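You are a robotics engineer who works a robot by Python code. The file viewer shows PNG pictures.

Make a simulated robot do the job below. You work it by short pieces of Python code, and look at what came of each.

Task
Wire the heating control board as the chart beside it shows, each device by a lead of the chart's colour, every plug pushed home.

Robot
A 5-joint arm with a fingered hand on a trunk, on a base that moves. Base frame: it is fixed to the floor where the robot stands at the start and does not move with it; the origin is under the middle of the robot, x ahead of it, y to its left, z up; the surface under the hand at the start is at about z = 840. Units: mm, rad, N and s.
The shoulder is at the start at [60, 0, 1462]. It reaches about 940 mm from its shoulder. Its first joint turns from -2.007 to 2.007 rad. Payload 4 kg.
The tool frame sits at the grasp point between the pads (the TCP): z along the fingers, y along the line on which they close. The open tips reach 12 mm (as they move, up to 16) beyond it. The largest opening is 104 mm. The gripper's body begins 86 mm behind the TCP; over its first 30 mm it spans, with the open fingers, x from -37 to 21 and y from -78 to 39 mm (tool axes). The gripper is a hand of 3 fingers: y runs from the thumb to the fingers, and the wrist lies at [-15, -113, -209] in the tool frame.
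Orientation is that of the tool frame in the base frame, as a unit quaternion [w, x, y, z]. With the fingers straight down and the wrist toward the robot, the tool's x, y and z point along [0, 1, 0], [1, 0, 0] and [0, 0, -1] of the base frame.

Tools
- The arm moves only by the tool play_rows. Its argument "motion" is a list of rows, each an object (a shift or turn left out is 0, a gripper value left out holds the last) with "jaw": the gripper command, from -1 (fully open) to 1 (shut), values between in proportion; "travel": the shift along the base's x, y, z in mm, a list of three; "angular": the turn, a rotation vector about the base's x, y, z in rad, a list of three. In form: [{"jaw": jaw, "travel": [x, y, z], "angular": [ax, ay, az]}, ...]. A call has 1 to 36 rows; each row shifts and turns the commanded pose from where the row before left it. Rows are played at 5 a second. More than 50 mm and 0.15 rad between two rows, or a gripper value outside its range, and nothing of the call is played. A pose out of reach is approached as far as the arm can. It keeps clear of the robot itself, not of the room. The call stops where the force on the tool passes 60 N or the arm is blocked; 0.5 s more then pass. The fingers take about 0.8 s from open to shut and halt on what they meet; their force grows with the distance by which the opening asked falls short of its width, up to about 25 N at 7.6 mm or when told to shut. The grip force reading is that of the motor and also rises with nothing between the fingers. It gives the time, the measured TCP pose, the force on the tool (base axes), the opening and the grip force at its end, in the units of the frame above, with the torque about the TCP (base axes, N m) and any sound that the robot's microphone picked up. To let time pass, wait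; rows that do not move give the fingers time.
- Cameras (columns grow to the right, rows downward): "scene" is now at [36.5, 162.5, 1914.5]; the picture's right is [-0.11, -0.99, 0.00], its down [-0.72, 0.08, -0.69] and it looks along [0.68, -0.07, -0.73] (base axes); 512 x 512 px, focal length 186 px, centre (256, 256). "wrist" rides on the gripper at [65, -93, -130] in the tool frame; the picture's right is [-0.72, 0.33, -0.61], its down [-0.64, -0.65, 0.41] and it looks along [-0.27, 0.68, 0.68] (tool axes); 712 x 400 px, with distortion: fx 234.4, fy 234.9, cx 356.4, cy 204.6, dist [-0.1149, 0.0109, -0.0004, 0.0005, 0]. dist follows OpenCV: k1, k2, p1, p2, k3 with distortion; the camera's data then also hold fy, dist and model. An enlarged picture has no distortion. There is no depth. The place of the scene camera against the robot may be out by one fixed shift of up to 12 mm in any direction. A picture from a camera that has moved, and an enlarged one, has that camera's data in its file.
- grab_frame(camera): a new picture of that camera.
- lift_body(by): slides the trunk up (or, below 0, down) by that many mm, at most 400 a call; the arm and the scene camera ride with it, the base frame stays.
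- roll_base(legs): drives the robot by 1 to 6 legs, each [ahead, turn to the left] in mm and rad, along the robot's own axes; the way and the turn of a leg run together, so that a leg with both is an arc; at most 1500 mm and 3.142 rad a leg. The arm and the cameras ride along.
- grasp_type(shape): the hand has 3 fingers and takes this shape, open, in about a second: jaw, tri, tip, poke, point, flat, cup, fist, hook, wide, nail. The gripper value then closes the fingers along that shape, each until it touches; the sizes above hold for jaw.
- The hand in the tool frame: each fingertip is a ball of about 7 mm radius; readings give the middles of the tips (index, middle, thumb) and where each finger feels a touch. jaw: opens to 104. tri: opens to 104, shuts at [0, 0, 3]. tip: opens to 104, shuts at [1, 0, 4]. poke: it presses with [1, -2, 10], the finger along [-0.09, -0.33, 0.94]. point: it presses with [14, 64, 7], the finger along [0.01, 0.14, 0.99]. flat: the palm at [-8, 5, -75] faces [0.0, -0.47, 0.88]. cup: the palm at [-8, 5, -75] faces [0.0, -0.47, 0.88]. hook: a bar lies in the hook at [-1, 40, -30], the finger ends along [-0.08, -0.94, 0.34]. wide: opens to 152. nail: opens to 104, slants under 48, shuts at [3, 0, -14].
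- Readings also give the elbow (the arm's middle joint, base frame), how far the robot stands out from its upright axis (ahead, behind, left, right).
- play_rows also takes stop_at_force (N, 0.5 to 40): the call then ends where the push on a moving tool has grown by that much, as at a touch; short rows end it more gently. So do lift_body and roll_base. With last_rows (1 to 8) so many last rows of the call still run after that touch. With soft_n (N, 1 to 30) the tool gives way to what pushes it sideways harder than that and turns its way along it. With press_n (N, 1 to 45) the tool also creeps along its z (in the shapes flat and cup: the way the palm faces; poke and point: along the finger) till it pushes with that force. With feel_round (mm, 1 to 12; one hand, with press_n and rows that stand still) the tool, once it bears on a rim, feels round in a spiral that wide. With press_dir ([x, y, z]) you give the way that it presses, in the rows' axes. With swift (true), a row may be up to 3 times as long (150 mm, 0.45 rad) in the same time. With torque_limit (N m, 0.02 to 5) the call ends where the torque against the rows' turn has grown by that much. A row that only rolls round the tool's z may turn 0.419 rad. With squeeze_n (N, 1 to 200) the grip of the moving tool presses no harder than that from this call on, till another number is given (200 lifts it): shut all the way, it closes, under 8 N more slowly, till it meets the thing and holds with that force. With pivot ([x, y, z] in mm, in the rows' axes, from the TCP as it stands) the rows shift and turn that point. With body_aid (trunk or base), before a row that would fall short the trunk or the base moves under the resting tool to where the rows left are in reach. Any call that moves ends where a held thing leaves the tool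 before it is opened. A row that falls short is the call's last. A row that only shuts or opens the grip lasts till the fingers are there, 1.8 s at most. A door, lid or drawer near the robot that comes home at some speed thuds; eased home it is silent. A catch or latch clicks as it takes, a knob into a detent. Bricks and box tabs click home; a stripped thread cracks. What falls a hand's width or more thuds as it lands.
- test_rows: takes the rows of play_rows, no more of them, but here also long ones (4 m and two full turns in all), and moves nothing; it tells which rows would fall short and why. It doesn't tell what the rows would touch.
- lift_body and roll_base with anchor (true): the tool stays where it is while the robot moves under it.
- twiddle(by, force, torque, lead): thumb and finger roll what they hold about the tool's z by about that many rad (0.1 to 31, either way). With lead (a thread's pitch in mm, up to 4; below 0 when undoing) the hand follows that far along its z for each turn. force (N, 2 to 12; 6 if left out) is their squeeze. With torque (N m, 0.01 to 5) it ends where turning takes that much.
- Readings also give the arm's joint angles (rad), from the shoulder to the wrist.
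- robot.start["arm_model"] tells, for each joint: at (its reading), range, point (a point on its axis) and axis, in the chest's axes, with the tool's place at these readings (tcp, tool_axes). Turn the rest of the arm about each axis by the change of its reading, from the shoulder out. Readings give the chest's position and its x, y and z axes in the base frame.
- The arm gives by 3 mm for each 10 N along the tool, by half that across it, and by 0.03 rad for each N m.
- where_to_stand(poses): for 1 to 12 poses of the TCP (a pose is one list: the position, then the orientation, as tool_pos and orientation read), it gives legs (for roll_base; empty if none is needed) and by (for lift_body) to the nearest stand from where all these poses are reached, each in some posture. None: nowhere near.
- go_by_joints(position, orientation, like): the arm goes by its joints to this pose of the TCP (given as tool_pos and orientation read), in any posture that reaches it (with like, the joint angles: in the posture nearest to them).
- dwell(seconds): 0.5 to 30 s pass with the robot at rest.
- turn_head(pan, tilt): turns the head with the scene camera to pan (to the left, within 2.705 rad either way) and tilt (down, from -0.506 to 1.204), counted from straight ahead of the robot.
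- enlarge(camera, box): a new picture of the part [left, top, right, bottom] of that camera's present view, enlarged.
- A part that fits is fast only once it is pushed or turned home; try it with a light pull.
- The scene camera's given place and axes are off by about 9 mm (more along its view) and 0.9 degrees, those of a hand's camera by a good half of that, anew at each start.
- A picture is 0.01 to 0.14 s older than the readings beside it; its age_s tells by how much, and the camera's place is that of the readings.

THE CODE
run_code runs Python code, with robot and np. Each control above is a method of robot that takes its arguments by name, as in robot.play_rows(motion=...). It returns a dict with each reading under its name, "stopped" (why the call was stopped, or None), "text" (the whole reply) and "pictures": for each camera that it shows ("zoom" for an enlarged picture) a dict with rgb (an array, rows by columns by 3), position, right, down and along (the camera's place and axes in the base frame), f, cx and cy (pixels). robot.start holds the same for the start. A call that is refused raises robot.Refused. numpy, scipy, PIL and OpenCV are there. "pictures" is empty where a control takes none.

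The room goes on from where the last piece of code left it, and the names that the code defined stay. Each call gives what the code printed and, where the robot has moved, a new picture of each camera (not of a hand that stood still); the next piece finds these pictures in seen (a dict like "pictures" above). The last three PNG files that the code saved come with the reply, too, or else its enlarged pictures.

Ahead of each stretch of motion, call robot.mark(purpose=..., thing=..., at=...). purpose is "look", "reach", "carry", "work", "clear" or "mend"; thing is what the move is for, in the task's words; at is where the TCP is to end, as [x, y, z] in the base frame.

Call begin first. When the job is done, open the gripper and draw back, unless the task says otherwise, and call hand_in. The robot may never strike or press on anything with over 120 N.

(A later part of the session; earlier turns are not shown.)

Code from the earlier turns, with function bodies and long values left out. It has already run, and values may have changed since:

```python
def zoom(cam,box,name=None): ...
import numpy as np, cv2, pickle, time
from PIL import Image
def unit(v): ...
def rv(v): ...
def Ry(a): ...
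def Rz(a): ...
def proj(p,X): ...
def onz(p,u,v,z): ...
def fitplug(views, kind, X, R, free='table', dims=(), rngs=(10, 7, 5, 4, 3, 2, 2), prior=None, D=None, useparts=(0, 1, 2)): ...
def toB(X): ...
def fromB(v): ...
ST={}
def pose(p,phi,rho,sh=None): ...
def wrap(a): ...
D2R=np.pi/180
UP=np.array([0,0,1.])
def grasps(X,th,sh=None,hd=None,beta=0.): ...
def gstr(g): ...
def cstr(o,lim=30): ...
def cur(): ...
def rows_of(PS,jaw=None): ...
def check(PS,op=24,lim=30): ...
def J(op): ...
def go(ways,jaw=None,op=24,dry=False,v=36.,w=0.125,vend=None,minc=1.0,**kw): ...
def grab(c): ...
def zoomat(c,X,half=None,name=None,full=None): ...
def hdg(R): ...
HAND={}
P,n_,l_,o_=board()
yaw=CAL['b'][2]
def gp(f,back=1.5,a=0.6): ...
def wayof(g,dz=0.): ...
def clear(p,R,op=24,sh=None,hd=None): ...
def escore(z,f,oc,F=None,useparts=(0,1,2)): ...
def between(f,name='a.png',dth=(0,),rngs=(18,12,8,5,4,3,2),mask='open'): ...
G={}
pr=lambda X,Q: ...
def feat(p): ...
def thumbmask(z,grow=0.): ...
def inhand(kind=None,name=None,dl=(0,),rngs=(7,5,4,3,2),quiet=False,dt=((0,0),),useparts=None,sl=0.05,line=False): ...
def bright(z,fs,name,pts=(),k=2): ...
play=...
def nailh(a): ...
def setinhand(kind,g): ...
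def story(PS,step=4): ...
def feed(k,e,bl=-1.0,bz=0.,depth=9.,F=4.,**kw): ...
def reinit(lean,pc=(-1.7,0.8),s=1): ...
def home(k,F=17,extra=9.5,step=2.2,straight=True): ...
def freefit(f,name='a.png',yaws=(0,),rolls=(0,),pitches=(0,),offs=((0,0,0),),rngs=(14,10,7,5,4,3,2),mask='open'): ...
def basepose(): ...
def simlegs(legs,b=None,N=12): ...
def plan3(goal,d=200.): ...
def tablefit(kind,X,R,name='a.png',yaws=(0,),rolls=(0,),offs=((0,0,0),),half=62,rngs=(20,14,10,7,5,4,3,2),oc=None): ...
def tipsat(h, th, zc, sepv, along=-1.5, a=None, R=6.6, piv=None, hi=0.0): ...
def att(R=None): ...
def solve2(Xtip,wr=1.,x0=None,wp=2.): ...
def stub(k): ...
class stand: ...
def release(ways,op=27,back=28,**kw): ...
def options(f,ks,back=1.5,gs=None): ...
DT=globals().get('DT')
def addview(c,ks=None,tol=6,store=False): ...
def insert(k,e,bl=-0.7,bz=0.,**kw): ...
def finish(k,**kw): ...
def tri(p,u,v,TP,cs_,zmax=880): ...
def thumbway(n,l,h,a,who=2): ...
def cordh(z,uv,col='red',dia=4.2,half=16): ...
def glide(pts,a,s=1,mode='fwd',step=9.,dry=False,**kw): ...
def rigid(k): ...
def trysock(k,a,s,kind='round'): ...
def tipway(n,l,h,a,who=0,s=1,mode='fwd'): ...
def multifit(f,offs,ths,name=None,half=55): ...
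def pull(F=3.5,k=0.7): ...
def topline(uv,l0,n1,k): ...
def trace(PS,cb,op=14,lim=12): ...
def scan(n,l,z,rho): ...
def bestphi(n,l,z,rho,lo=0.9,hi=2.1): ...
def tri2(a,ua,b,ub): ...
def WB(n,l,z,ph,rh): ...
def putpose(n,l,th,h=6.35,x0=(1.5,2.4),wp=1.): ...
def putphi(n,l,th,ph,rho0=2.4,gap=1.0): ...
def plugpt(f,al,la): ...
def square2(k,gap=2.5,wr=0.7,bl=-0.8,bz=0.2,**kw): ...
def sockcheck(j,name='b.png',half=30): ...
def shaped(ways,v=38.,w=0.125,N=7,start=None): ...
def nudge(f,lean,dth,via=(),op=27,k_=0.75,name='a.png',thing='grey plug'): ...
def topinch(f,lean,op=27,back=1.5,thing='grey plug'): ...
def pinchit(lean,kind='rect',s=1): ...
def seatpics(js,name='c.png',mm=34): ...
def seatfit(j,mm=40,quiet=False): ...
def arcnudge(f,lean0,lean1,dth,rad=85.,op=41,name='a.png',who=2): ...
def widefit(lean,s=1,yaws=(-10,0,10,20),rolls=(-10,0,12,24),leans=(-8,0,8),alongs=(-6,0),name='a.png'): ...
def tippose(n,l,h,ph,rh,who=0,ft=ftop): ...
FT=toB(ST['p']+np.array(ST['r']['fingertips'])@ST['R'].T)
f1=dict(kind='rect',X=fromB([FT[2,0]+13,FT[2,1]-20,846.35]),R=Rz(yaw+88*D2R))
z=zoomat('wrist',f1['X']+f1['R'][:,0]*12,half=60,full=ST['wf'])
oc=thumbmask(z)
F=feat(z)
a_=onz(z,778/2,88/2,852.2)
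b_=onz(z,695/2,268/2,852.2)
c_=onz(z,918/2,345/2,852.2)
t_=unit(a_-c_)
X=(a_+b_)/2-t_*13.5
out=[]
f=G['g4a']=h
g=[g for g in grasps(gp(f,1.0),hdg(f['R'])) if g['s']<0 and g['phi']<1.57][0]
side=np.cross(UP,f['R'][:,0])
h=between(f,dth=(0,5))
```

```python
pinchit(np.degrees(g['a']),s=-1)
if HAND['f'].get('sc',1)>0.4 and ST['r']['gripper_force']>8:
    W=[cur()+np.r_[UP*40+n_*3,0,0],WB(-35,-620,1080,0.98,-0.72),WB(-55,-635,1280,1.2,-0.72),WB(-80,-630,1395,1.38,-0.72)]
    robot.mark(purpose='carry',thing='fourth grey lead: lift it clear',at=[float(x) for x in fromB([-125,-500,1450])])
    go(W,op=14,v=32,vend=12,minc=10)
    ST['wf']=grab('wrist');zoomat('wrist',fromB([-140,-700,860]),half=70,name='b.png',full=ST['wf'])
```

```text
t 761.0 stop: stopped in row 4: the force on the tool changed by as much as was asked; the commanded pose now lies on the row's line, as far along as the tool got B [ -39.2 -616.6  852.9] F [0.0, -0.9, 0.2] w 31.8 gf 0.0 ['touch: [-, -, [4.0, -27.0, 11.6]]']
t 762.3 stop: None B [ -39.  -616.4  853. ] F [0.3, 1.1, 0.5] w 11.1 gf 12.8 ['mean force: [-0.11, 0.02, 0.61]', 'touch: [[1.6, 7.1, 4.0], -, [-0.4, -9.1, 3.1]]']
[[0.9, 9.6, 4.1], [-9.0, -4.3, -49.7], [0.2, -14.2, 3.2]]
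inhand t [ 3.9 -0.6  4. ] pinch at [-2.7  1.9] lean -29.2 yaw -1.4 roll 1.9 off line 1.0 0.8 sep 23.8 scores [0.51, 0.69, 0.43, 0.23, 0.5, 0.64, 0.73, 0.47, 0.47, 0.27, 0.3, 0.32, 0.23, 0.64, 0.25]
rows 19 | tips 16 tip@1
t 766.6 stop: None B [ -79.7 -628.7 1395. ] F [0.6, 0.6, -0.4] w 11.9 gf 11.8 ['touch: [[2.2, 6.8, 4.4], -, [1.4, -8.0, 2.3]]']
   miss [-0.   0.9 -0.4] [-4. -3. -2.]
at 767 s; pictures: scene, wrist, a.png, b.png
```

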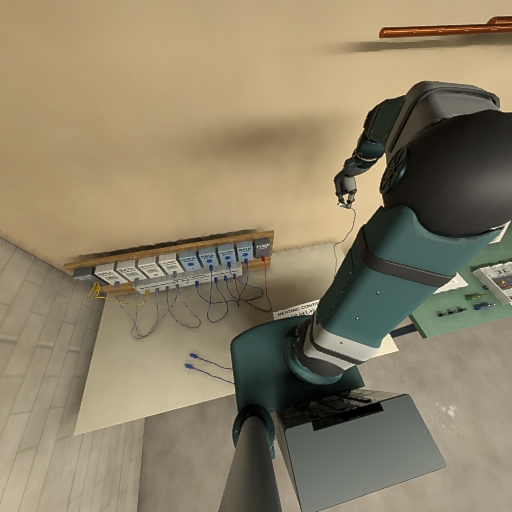

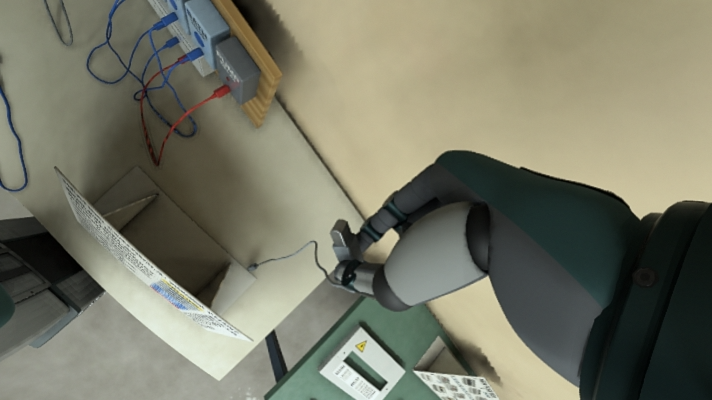

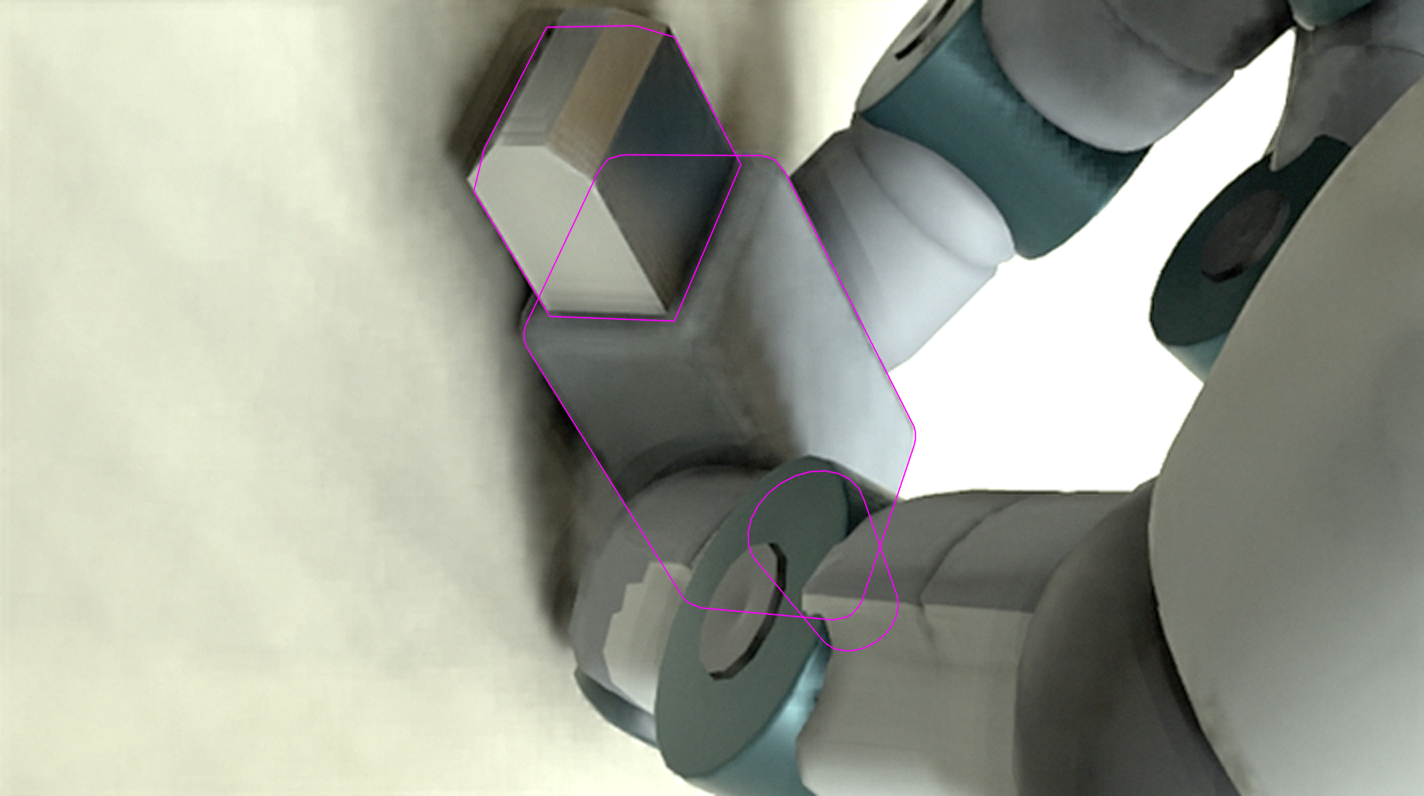

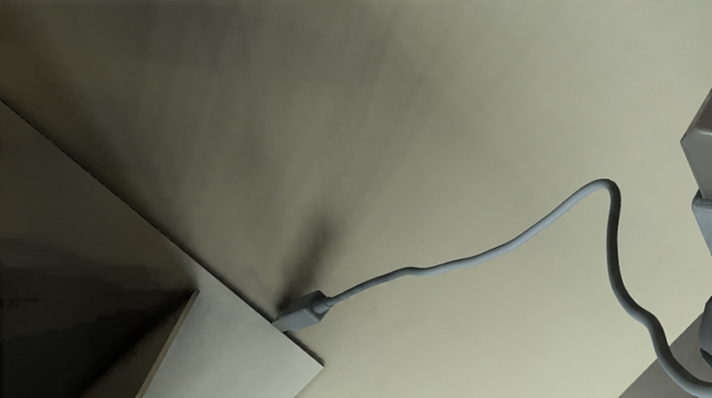

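```python
W=[WB(-85,-560,1388,1.4,-0.7),WB(-110,-510,1402,1.48,-0.66),WB(-120,-500,1425,1.52,-0.64),WB(-125,-498,1447,1.55,-0.62)]
go(W,op=14,v=12,vend=4)
ST['wf']=grab('wrist');u=proj(ST['wf'],fromB([-120,-545,880]));S_=[]
for i in range(12):
    S_.append(zoom('wrist',[float(u[0]-55),float(u[1]-31),float(u[0]+55),float(u[1]+31)]));time.sleep(0.05)
ims=[cv2.resize(np.clip(z['rgb']*1.6,0,255).astype(np.uint8),(356,200)) for z in S_]
Image.fromarray(np.vstack([np.hstack(ims[i*4:i*4+4]) for i in range(3)])).save('a.png')
```

```text
rows 17 | joint 29 [ 0.29 -0.03  1.83  1.31 -0.62]@16
t 772.0 stop: None B [-125.3 -498.2 1447.4] F [-0.1, 0.0, -0.7] w 13.4 gf 11.3 ['touch: [[1.5, 5.7, 3.4], -, [0.4, -8.3, 1.4]]']
   miss [-0.6 -0.8  0.3] [ 0.  1. -6.]
at 773 s; pictures: scene, wrist, a.png
```

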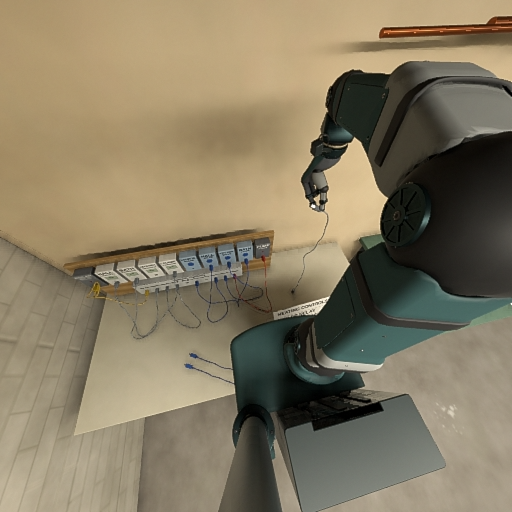

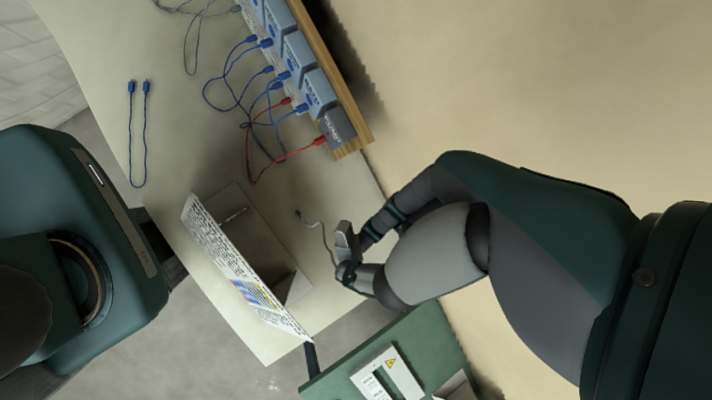

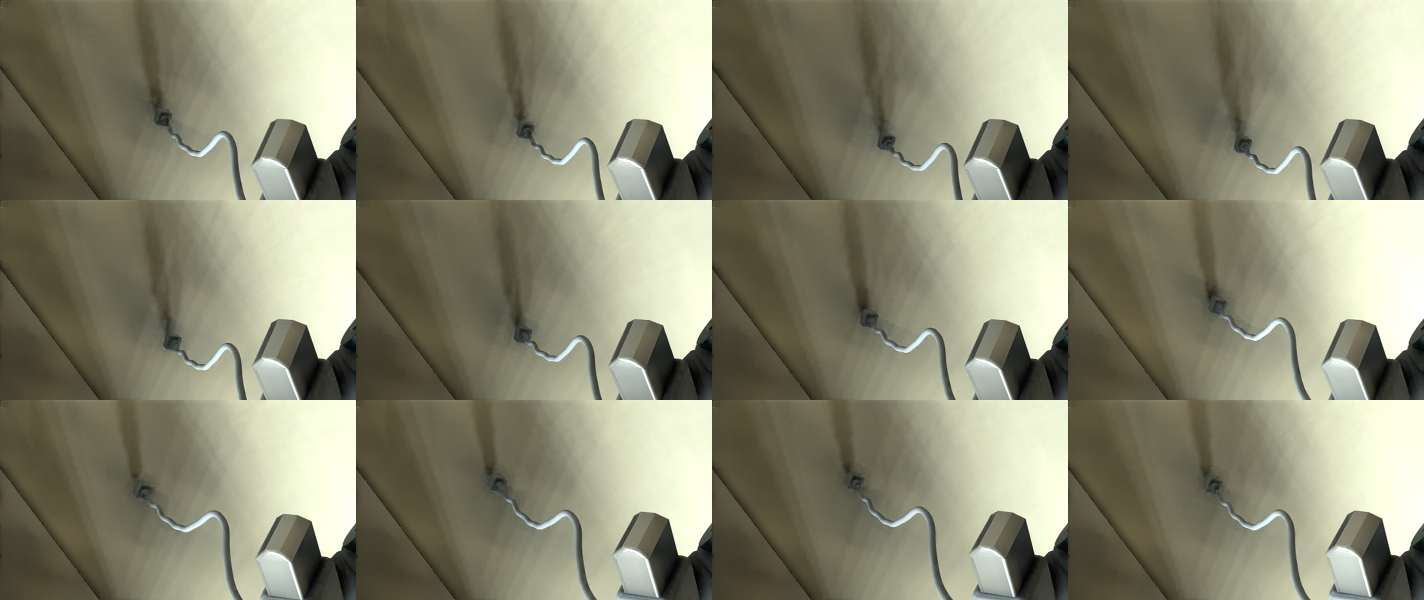

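```python
ST['wf']=grab('wrist');H0=dict(HAND)
inhand(dt=DT,dl=(-8,0,8));bright(HAND['z'],[HAND['f']],'b.png')
W=[WB(-150,-470,1555,1.62,-0.62),WB(-188,-350,1552,1.76,-0.64),WB(-210,-180,1530,1.87,-0.66),WB(-245,-10,1515,1.7,-0.7),WB(-285,165,1492,1.45,-0.74)]
PS=shaped(W,v=34);cl=check(PS,14);story(PS,6)
```

```text
inhand t [ 4.5 -1.7  1.4] pinch at [-4.2  1.4] lean -42.3 yaw 0.2 roll 3.1 off line -1.3 -0.5 sep 24.1 scores [0.24, 0.34, 0.25, 0.81, 0.22, 0.18, 0.21, 0.14, 0.11, 0.34, 0.31, 0.27, 0.33, 0.15, 0.26]
rows 31 | joint 15 [-1.3   0.71  0.63  1.67 -0.74]@31; head 18 fore@18
[-126. -499. 1447.] hd 80 pitch 32 roll 47
[-144. -472. 1513.] hd 82 pitch 33 roll 51
[-191. -319. 1547.] hd 107 pitch 33 roll 63
[-221. -126. 1526.] hd 140 pitch 34 roll 66
[-261.   60. 1506.] hd 169 pitch 33 roll 51
[-284.  163. 1492.] hd -179 pitch 31 roll 41
at 777 s; pictures: b.png
```

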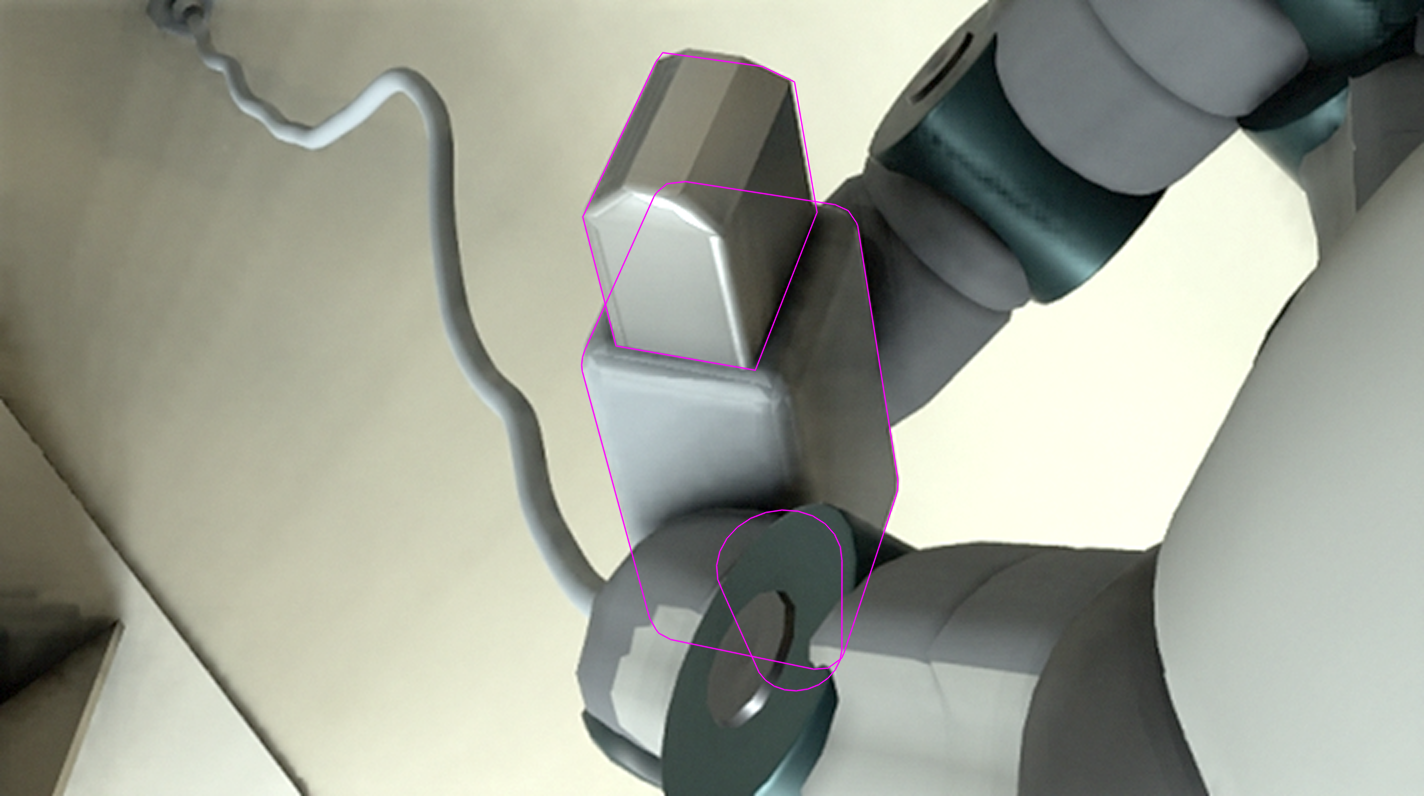

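```python
W=[WB(-150,-470,1555,1.62,-0.64),WB(-188,-350,1552,1.76,-0.68),WB(-210,-180,1530,1.87,-0.73),WB(-245,-10,1515,1.7,-0.8),WB(-280,165,1495,1.45,-0.88)]
PS=shaped(W,v=34);cl=check(PS,14)
assert all(v[0]>5 for v in cl.values())
robot.mark(purpose='carry',thing='fourth grey lead: lay it down in front of the board',at=[float(x) for x in fromB([-280,215,860])])
r=play(rows_of(PS));print(np.round(ST['p']-PS[-1][0],1))
ST['wf']=grab('wrist');u=proj(ST['wf'],fromB([-245,170,910]));S_=[]
for i in range(12):
    S_.append(zoom('wrist',[float(u[0]-45),float(u[1]-25),float(u[0]+45),float(u[1]+25)]));time.sleep(0.05)
ims=[cv2.resize(z['rgb'],(356,200)) for z in S_]
Image.fromarray(np.vstack([np.hstack(ims[i*4:i*4+4]) for i in range(3)])).save('a.png')
```

```text
rows 31 | joint 14 [-1.3   0.71  0.62  1.68 -0.88]@31; head 17 fore@18
t 783.2 stop: None B [-280.4  166.  1494.5] F [0.4, -0.4, -0.9] w 11.8 gf 11.4 ['touch: [[0.8, 6.7, 4.3], -, [1.6, -7.9, 3.7]]']
[-0.4  0.6 -0.3]
at 785 s; pictures: scene, wrist, a.png
```

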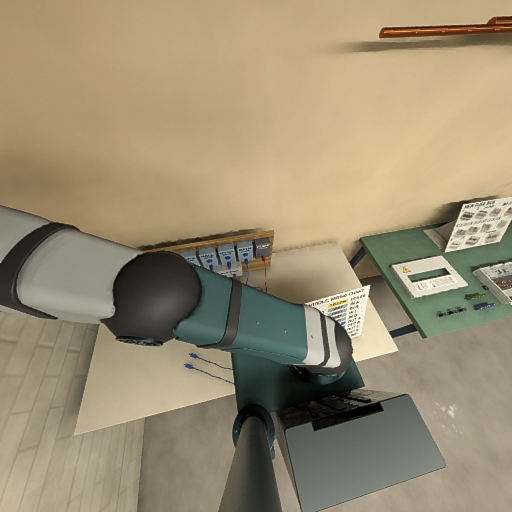

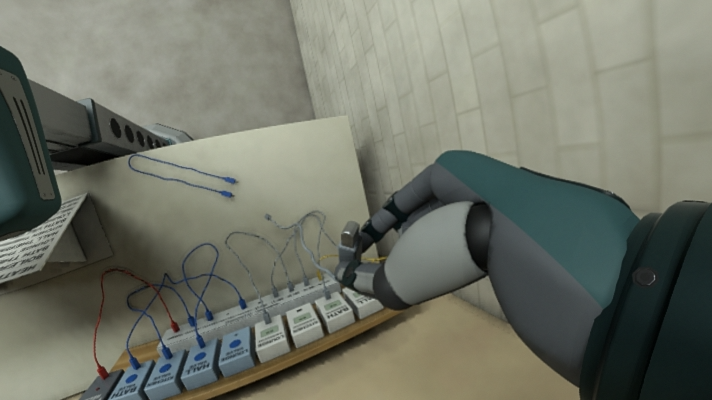

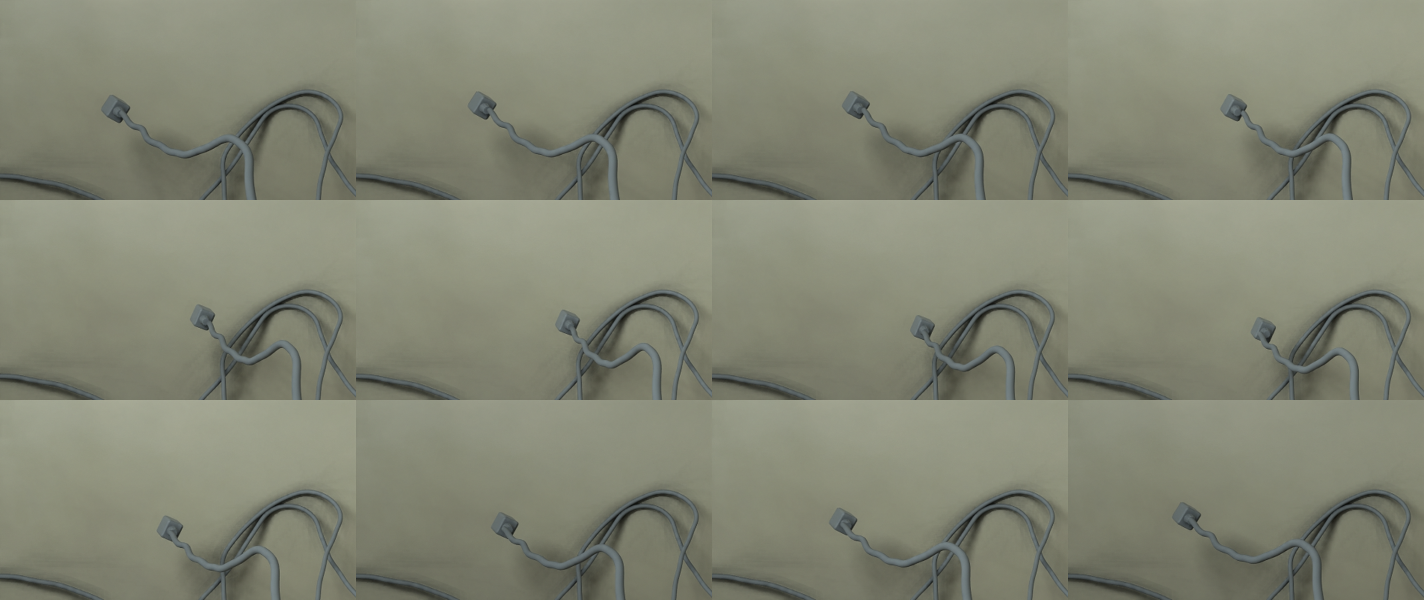

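```python
print([np.round(toB(onz(S_[0],u*2,v*2,915))) for u,v in [(115,108),(212,125),(165,115)]])
for idx,(u,v) in ((0,(116,108)),(6,(923-712,328-200))):
    a=S_[idx];res=[]
    for th in range(0,180,15):
        R=Rz(th*D2R+yaw)@Ry(np.pi/2);Xw=onz(a,u*2,v*2,920)
        h=fitplug([(a,None)],'rect',Xw,R,free='all',rngs=(6,4,3,2),prior=lambda X_,Q:np.r_[(X_[2]-920)/0.5,Q[:2,0]/0.15]);h['sc']=escore(a,h,None,feat(a));res.append(h)
    print([(round(np.degrees(wrap(np.arctan2(h['R'][1,1],h['R'][0,1])-yaw))%180),round(h['sc'],2)) for h in res])
```

```text
[array([-252.,  120.,  915.]), array([-219.,  186.,  915.]), array([-237.,  154.,  915.])]
[(85, 0.34), (129, 0.62), (132, 0.68), (132, 0.69), (132, 0.68), (160, 0.35), (4, 0.3), (36, 0.54), (40, 0.49), (40, 0.5), (54, 0.57), (68, 0.37)]
[(68, 0.55), (126, 0.5), (139, 0.63), (140, 0.63), (140, 0.63), (140, 0.63), (152, 0.54), (13, 0.35), (45, 0.49), (54, 0.5), (64, 0.59), (64, 0.59)]
at 785 s; pictures: none, as the robot has not moved
```

```python
W=[WB(-305,160,1455,1.47,-0.68),WB(-352,143,1418,1.52,-0.66),WB(-398,122,1360,1.58,-0.62)]
go(W,op=14,v=15,vend=8,w=0.07)
ST['wf']=grab('wrist');z=zoomat('wrist',fromB([-320,130,850]),half=60,name='a.png',full=ST['wf'])
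```

```text
rows 15 | joint 16 [-1.3   0.71  0.65  1.67 -0.85]@1; post 26 upper@15
t 791.4 stop: None B [-397.8  121.5 1358.5] F [-0.2, -0.5, 0.1] w 12.6 gf 11.0 ['touch: [[0.6, 6.1, 3.0], -, [0.1, -7.6, 2.5]]']
   miss [ 1.1 -0.6 -1.2] [-1.  1.  5.]
at 792 s; pictures: scene, wrist, a.png
```

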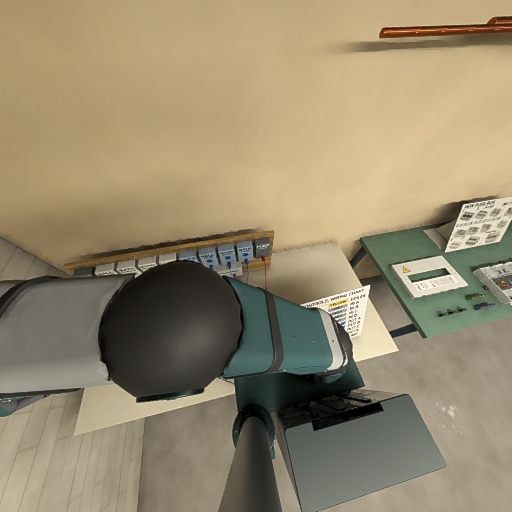

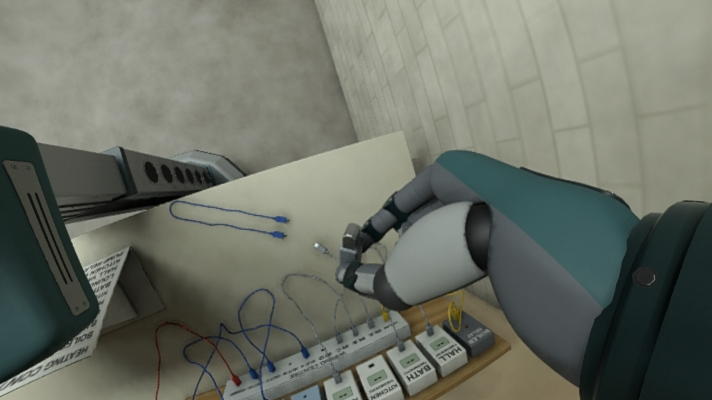

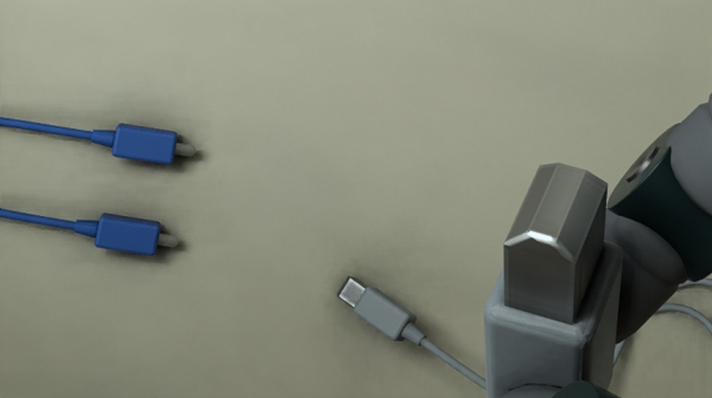

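```python
nose=onz(z,345,288,846);tail=onz(z,418,337,846);print(np.round(toB(nose)),np.round(toB(tail)))
def hangway(n,l,z_,ph,rh,off=36):
    p=fromB([n,l,z_])
    for _ in range(3):
        Q=pose(p,ph,rh)@HAND['M'];h_=unit(Q[:,0]*[1,1,0]);p=fromB([n,l,z_])+h_*off
    return np.r_[p,ph,rh]
Wa=[hangway(-305,112,1415,1.53,-0.6),hangway(-287,108,1462,1.5,-0.5)]
Wb=[hangway(-275,160,1475,1.42,0.85),hangway(-258,222,1470,1.3,2.2)]
PS=go(Wa,op=14,dry=True,v=14);story(PS,3)
PS=shaped(Wb,v=14,w=0.13,start=Wa[-1]);check(PS,14);story(PS,4)
```

```text
[-278.  107.  846.] [-240.  133.  846.]
rows 12 | post 27 upper@1
[-397.  121. 1359.] hd -179 pitch 32 roll 49
[-374.  119. 1377.] hd 179 pitch 32 roll 48
[-346.  116. 1407.] hd 175 pitch 32 roll 46
[-328.  115. 1442.] hd 171 pitch 32 roll 45
[-322.  116. 1462.] hd 168 pitch 32 roll 44
rows 31 | joint 23 [-1.22  0.69  0.73  1.59  0.59]@14
[-322.  116. 1462.] hd 168 pitch 32 roll 44
[-318.  125. 1464.] hd 161 pitch 33 roll 44
[-305.  150. 1469.] hd 140 pitch 35 roll 43
[-288.  176. 1473.] hd 114 pitch 38 roll 43
[-271.  194. 1475.] hd 84 pitch 41 roll 46
[-254.  206. 1474.] hd 52 pitch 43 roll 52
[-237.  214. 1473.] hd 19 pitch 42 roll 60
[-225.  217. 1471.] hd -3 pitch 39 roll 66
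at 792 s; pictures: none, as the robot has not moved
```

```python
def whang(x):
    Q=pose(x[:3],x[3],x[4])@HAND['M'];a=-Q[:,0];ax=np.cross(a,-UP);W_a=rv(unit(ax)*np.arccos(-a[2]))@Q[:,1];return np.degrees(wrap(np.arctan2(W_a[1],W_a[0])-yaw))
w_ref=whang(WB(-280,165,1495,1.45,-0.88));print(w_ref)
for rh in (1.6,1.9,2.2,2.5):
    x=hangway(-258,222,1470,1.3,rh);print(rh,round(136+np.degrees(wrap((whang(x)-w_ref)*D2R))),np.round(toB(x[:3])),cstr(clear(x[:3],pose(x[:3],*x[3:]),14),40))
xput=putphi(-285,125,27,1.9,rho0=2.0)
xput=putphi(-285,125,27,1.84,rho0=2.0)
```

```text
-39.33045386302016
1.6 -6 [-227.  240. 1470.] joint 31 [-1.17  0.67  0.81  1.39  1.6 ]
1.9 -21 [-222.  228. 1470.] 
2.2 -36 [-222.  217. 1470.] 
2.5 308 [-225.  207. 1470.] 
put [-286.2  120.4  858.4] [1.9 1.9] pitch 19 roll 34 low -0.8 tip -3.7 D 657
put [-286.1  120.3  858.7] [1.84 1.88] pitch 21 roll 37 low -1.4 tip -4.3 D 643
at 792 s; pictures: none, as the robot has not moved
```

```python
Wa=[hangway(-290,115,1420,1.53,-0.6),hangway(-276,112,1462,1.5,-0.5)]
robot.mark(purpose='mend',thing='fourth grey lead: its free plug fell nose away from the board, land it again',at=[float(x) for x in fromB([-225,207,1470])])
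go(Wa,op=14,v=14,vend=8)
Wb=[hangway(-268,165,1475,1.42,1.0),hangway(-256,222,1470,1.3,2.6)]
PS=shaped(Wb,v=15,w=0.14);cl=check(PS,14);assert all(v[0]>5 for v in cl.values()) and len(PS)<=37
r=play(rows_of(PS));print(np.round(ST['p']-PS[-1][0],1))
ST['wf']=grab('wrist');u=proj(ST['wf'],fromB([-256,222,890]));S_=[]
for i in range(12):
    S_.append(zoom('wrist',[float(u[0]-45),float(u[1]-25),float(u[0]+45),float(u[1]+25)]));time.sleep(0.05)
ims=[cv2.resize(z['rgb'],(356,200)) for z in S_]
Image.fromarray(np.vstack([np.hstack(ims[i*4:i*4+4]) for i in range(3)])).save('a.png')
```

```text
rows 12 | post 27 upper@1
t 794.5 stop: None B [-311.3  120.2 1461.8] F [0.3, 0.3, 0.3] w 12.6 gf 11.1 ['touch: [[0.5, 6.4, 3.0], -, [-0.5, -8.9, 3.3]]']
   miss [-0.5  0.1  0.7] [-4.  3. -5.]
rows 32 | joint 17 [-1.21  0.74  0.65  1.63  0.56]@13
t 801.5 stop: None B [-223.6  204.3 1469.2] F [0.1, -0.7, 0.2] w 12.5 gf 10.9 ['touch: [[0.5, 6.7, 5.3], -, [0.5, -8.4, 1.7]]']
[ 1.   0.3 -0.5]
at 803 s; pictures: scene, wrist, a.png
```

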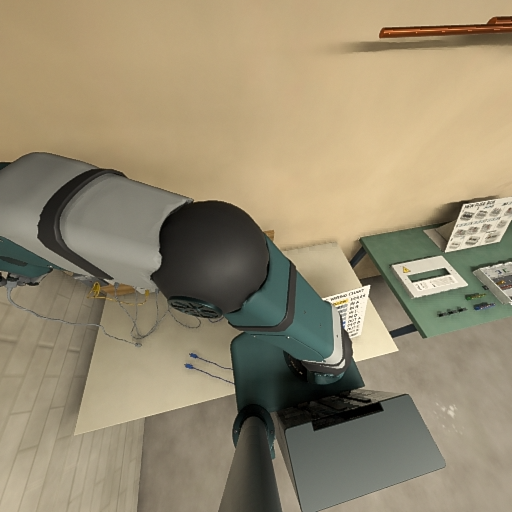

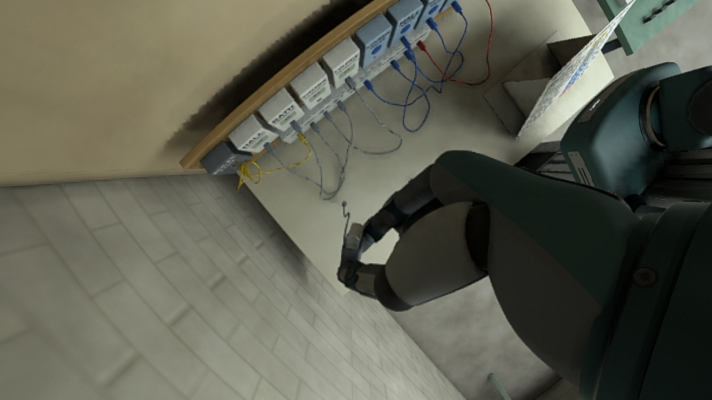

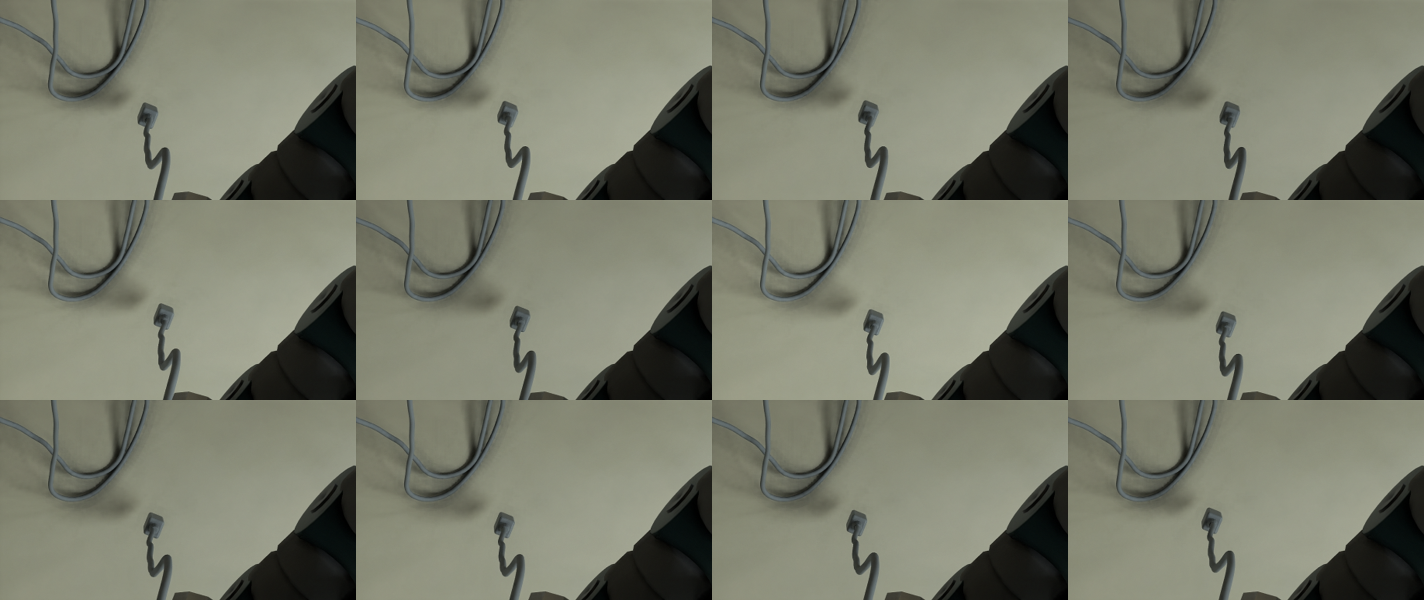

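```python
a=zoom('wrist',[float(u[0]-45),float(u[1]-25),float(u[0]+45),float(u[1]+25)],'a.png');b=zoom('scene',[138-20,344-20,138+20,344+20],'b.png')
a=S_[0];res=[]
for th in range(0,180,15):
    R=Rz(th*D2R+yaw)@Ry(np.pi/2);Xw=onz(a,148*2,114*2,895)
    h=fitplug([(a,None)],'rect',Xw,R,free='all',rngs=(6,4,3,2),prior=lambda X_,Q:np.r_[(X_[2]-895)/0.5,Q[:2,0]/0.15]);h['sc']=escore(a,h,None,feat(a));res.append(h)
print([(round(np.degrees(wrap(np.arctan2(h['R'][1,1],h['R'][0,1])-yaw))%180),round(h['sc'],2)) for h in res]);h=max(res,key=lambda h:h['sc']);print(np.round(toB(h['X'])),np.round(Rz(-yaw)@h['R'][:,0],2))
print(np.round(toB(tri2(a,(156*2,118*2),b,(256,256))[0])))
```

```text
[(120, 0.78), (121, 0.77), (120, 0.78), (121, 0.77), (131, 0.66), (158, 0.51), (31, 0.55), (30, 0.67), (33, 0.53), (34, 0.66), (35, 0.64), (67, 0.51)]
[-250.  249.  895.] [ 0.03  0.04 -1.  ]
[-254.  243.  910.]
at 806 s; pictures: a.png, b.png
```

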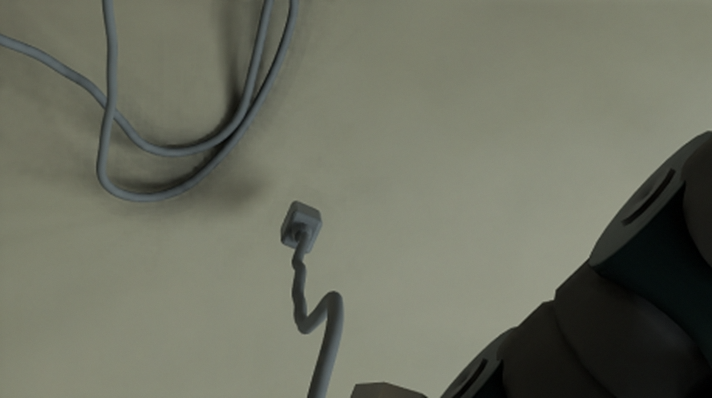

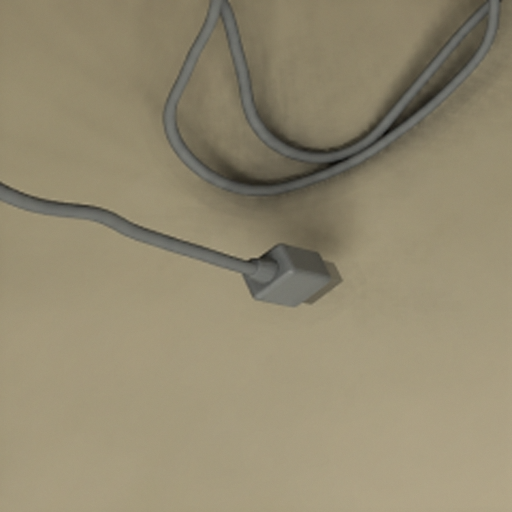

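```python
W=[WB(-232,199,1440,1.33,2.6),WB(-280,172,1420,1.38,2.6),WB(-335,148,1382,1.45,2.58),WB(-372,140,1335,1.52,2.55)]
robot.mark(purpose='carry',thing='fourth grey lead: lay it down in front of the board',at=[float(x) for x in fromB([-285,120,860])])
go(W,op=14,v=13,vend=8)
ST['wf']=grab('wrist');z=zoomat('wrist',fromB([-320,200,850]),half=70,name='a.png',full=ST['wf'])
```

```text
rows 19 | head 5 fore@15
t 810.7 stop: None B [-371.9  140.5 1335.4] F [-0.9, 0.0, -0.2] w 11.9 gf 11.1 ['touch: [[-0.1, 6.4, 4.3], -, [0.1, -8.2, 3.4]]']
   miss [-0.7 -0.7  0.6] [-0. -1.  5.]
at 811 s; pictures: scene, wrist, a.png
```

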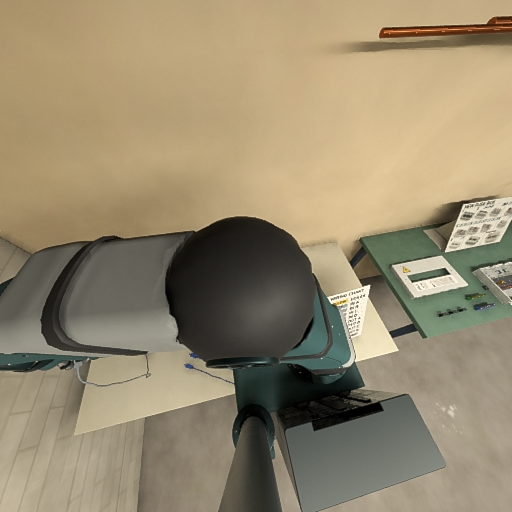

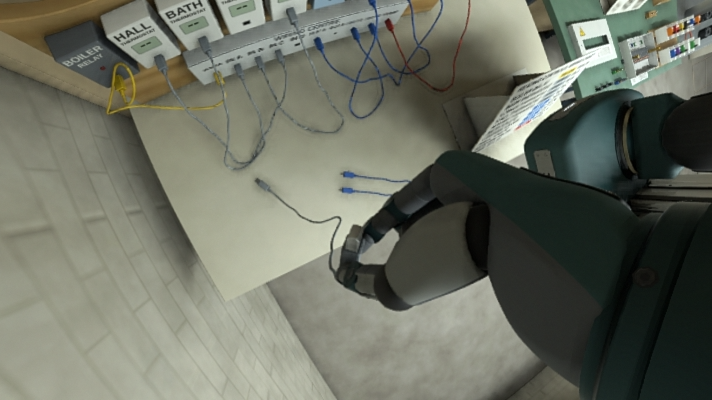

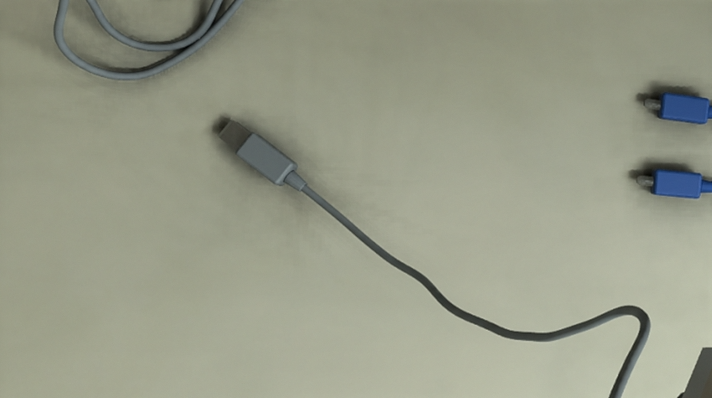

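```python
X=onz(z,266,160,847);t_=onz(z,225,126,846)-onz(z,298,183,848);print(np.round(toB(X)),np.degrees(wrap(np.arctan2(t_[1],t_[0])-yaw)))
xput=putphi(-280,158,27,1.9,rho0=2.0)
W=[WB(-398,148,1250,1.68,2.45),WB(-395,152,1130,1.72,2.3),WB(-362,155,1010,1.76,2.12),WB(-312,155,905,1.85,1.98)]
PS=go(W,op=14,v=24,dry=True);story(PS,3)
go(W,op=14,v=24,vend=8,minc=4)
ST['wf']=grab('wrist');z=zoomat('wrist',fromB([-300,210,850]),half=130,name='b.png',full=ST['wf'])
```

```text
[-278.  240.  847.] 26.095629103545527
put [-281.2  153.4  858.3] [1.9  1.92] pitch 19 roll 34 low -0.9 tip -3.6 D 686
rows 22 | head 12 fore@1; post 28 upper@6
[-373.  139. 1336.] hd -6 pitch 33 roll 52
[-392.  145. 1290.] hd 2 pitch 32 roll 45
[-398.  149. 1221.] hd 9 pitch 31 roll 41
[-396.  151. 1152.] hd 14 pitch 30 roll 40
[-387.  154. 1083.] hd 19 pitch 28 roll 39
[-365.  155. 1018.] hd 22 pitch 27 roll 38
[-338.  155.  954.] hd 25 pitch 25 roll 37
[-316.  155.  912.] hd 26 pitch 22 roll 35
rows 21 | head 12 fore@1; post 28 upper@5
t 816.0 stop: None B [-312.1  155.1  905.8] F [-0.2, -0.1, -0.4] w 12.3 gf 11.4 ['touch: [[1.0, 6.6, 3.7], -, [0.1, -8.0, 2.9]]']
   miss [0.5 0.6 1.1] [-5. -1. -3.]
at 816 s; pictures: scene, wrist, b.png
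```

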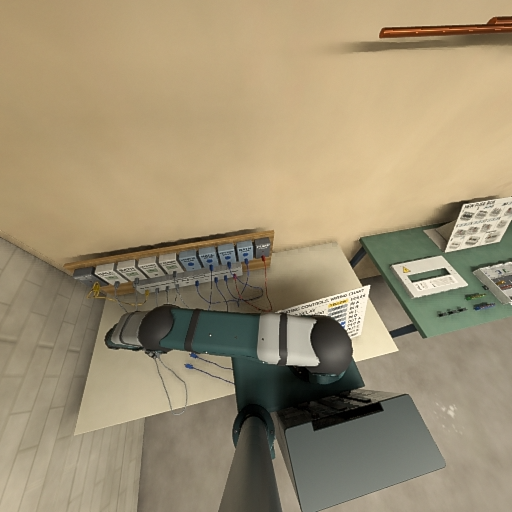

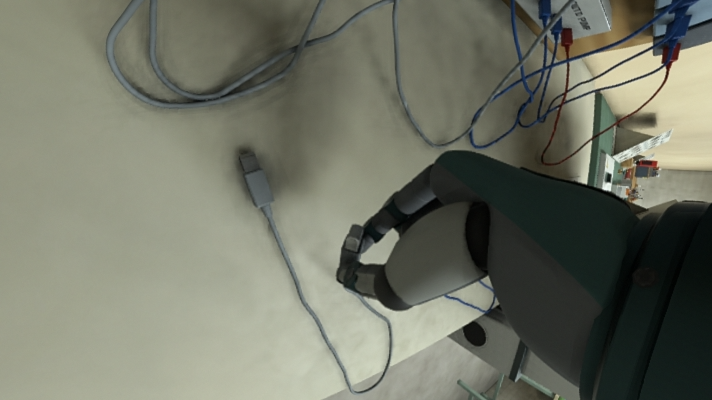

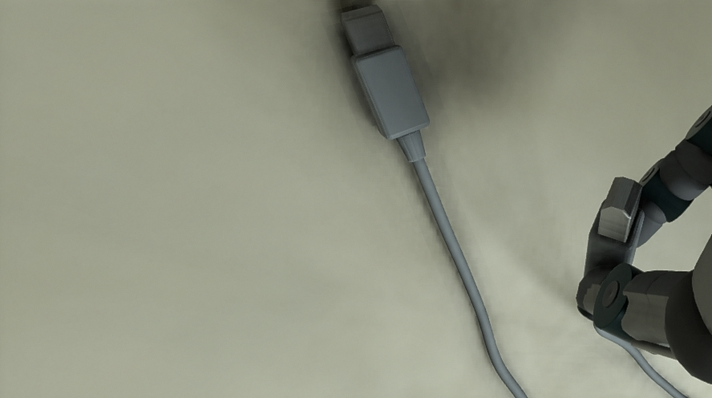

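```python
X=onz(z,390,90,849);t_=onz(z,362,12,848)-onz(z,408,133,850)
G['g4b']=tablefit('rect',X,Rz(np.arctan2(t_[1],t_[0])),rolls=(0,90),half=50,rngs=(12,8,6,4,3,2),name='b.png')
h=widefit(-45,s=-1,yaws=(0,),rolls=(0,),leans=(-16,-8,0,8),alongs=(-7,-3))
xput=putphi(-280,150,28,1.92,rho0=2.0)
print([np.round(toB(onz(ST['wf'],u,v,843))) for u,v in [(300,295),(345,375),(355,392),(385,370),(388,322)]])
```

```text
[0.51, 0.43] at [-268.3  211.   847.2] hd 19.5 pitch -0.4 roll -0.4
sc 0.84 pinch at [-5.  -0.2  1.6] lean -56.6 yaw 0.2 roll 3.2
sc 0.84 pinch at [-5.  -0.2  1.6] lean -56.6 yaw 0.1 roll 3.2
sc 0.32 pinch at [-2.1 -0.2  1.6] lean -59.7 yaw 6.0 roll -0.4
sc 0.29 pinch at [-7.  -0.2  1.7] lean -8.1 yaw 66.4 roll 13.6
put [-280.9  145.5  858.9] [1.92 1.71] pitch 28 roll 40 low -2.4 tip -5.1 D 689
[array([-369.,  176.,  843.]), array([-490.,  123.,  843.]), array([-527.,  107.,  843.]), array([-514.,   60.,  843.]), array([-436.,   63.,  843.])]
at 816 s; pictures: b.png, a.png
```

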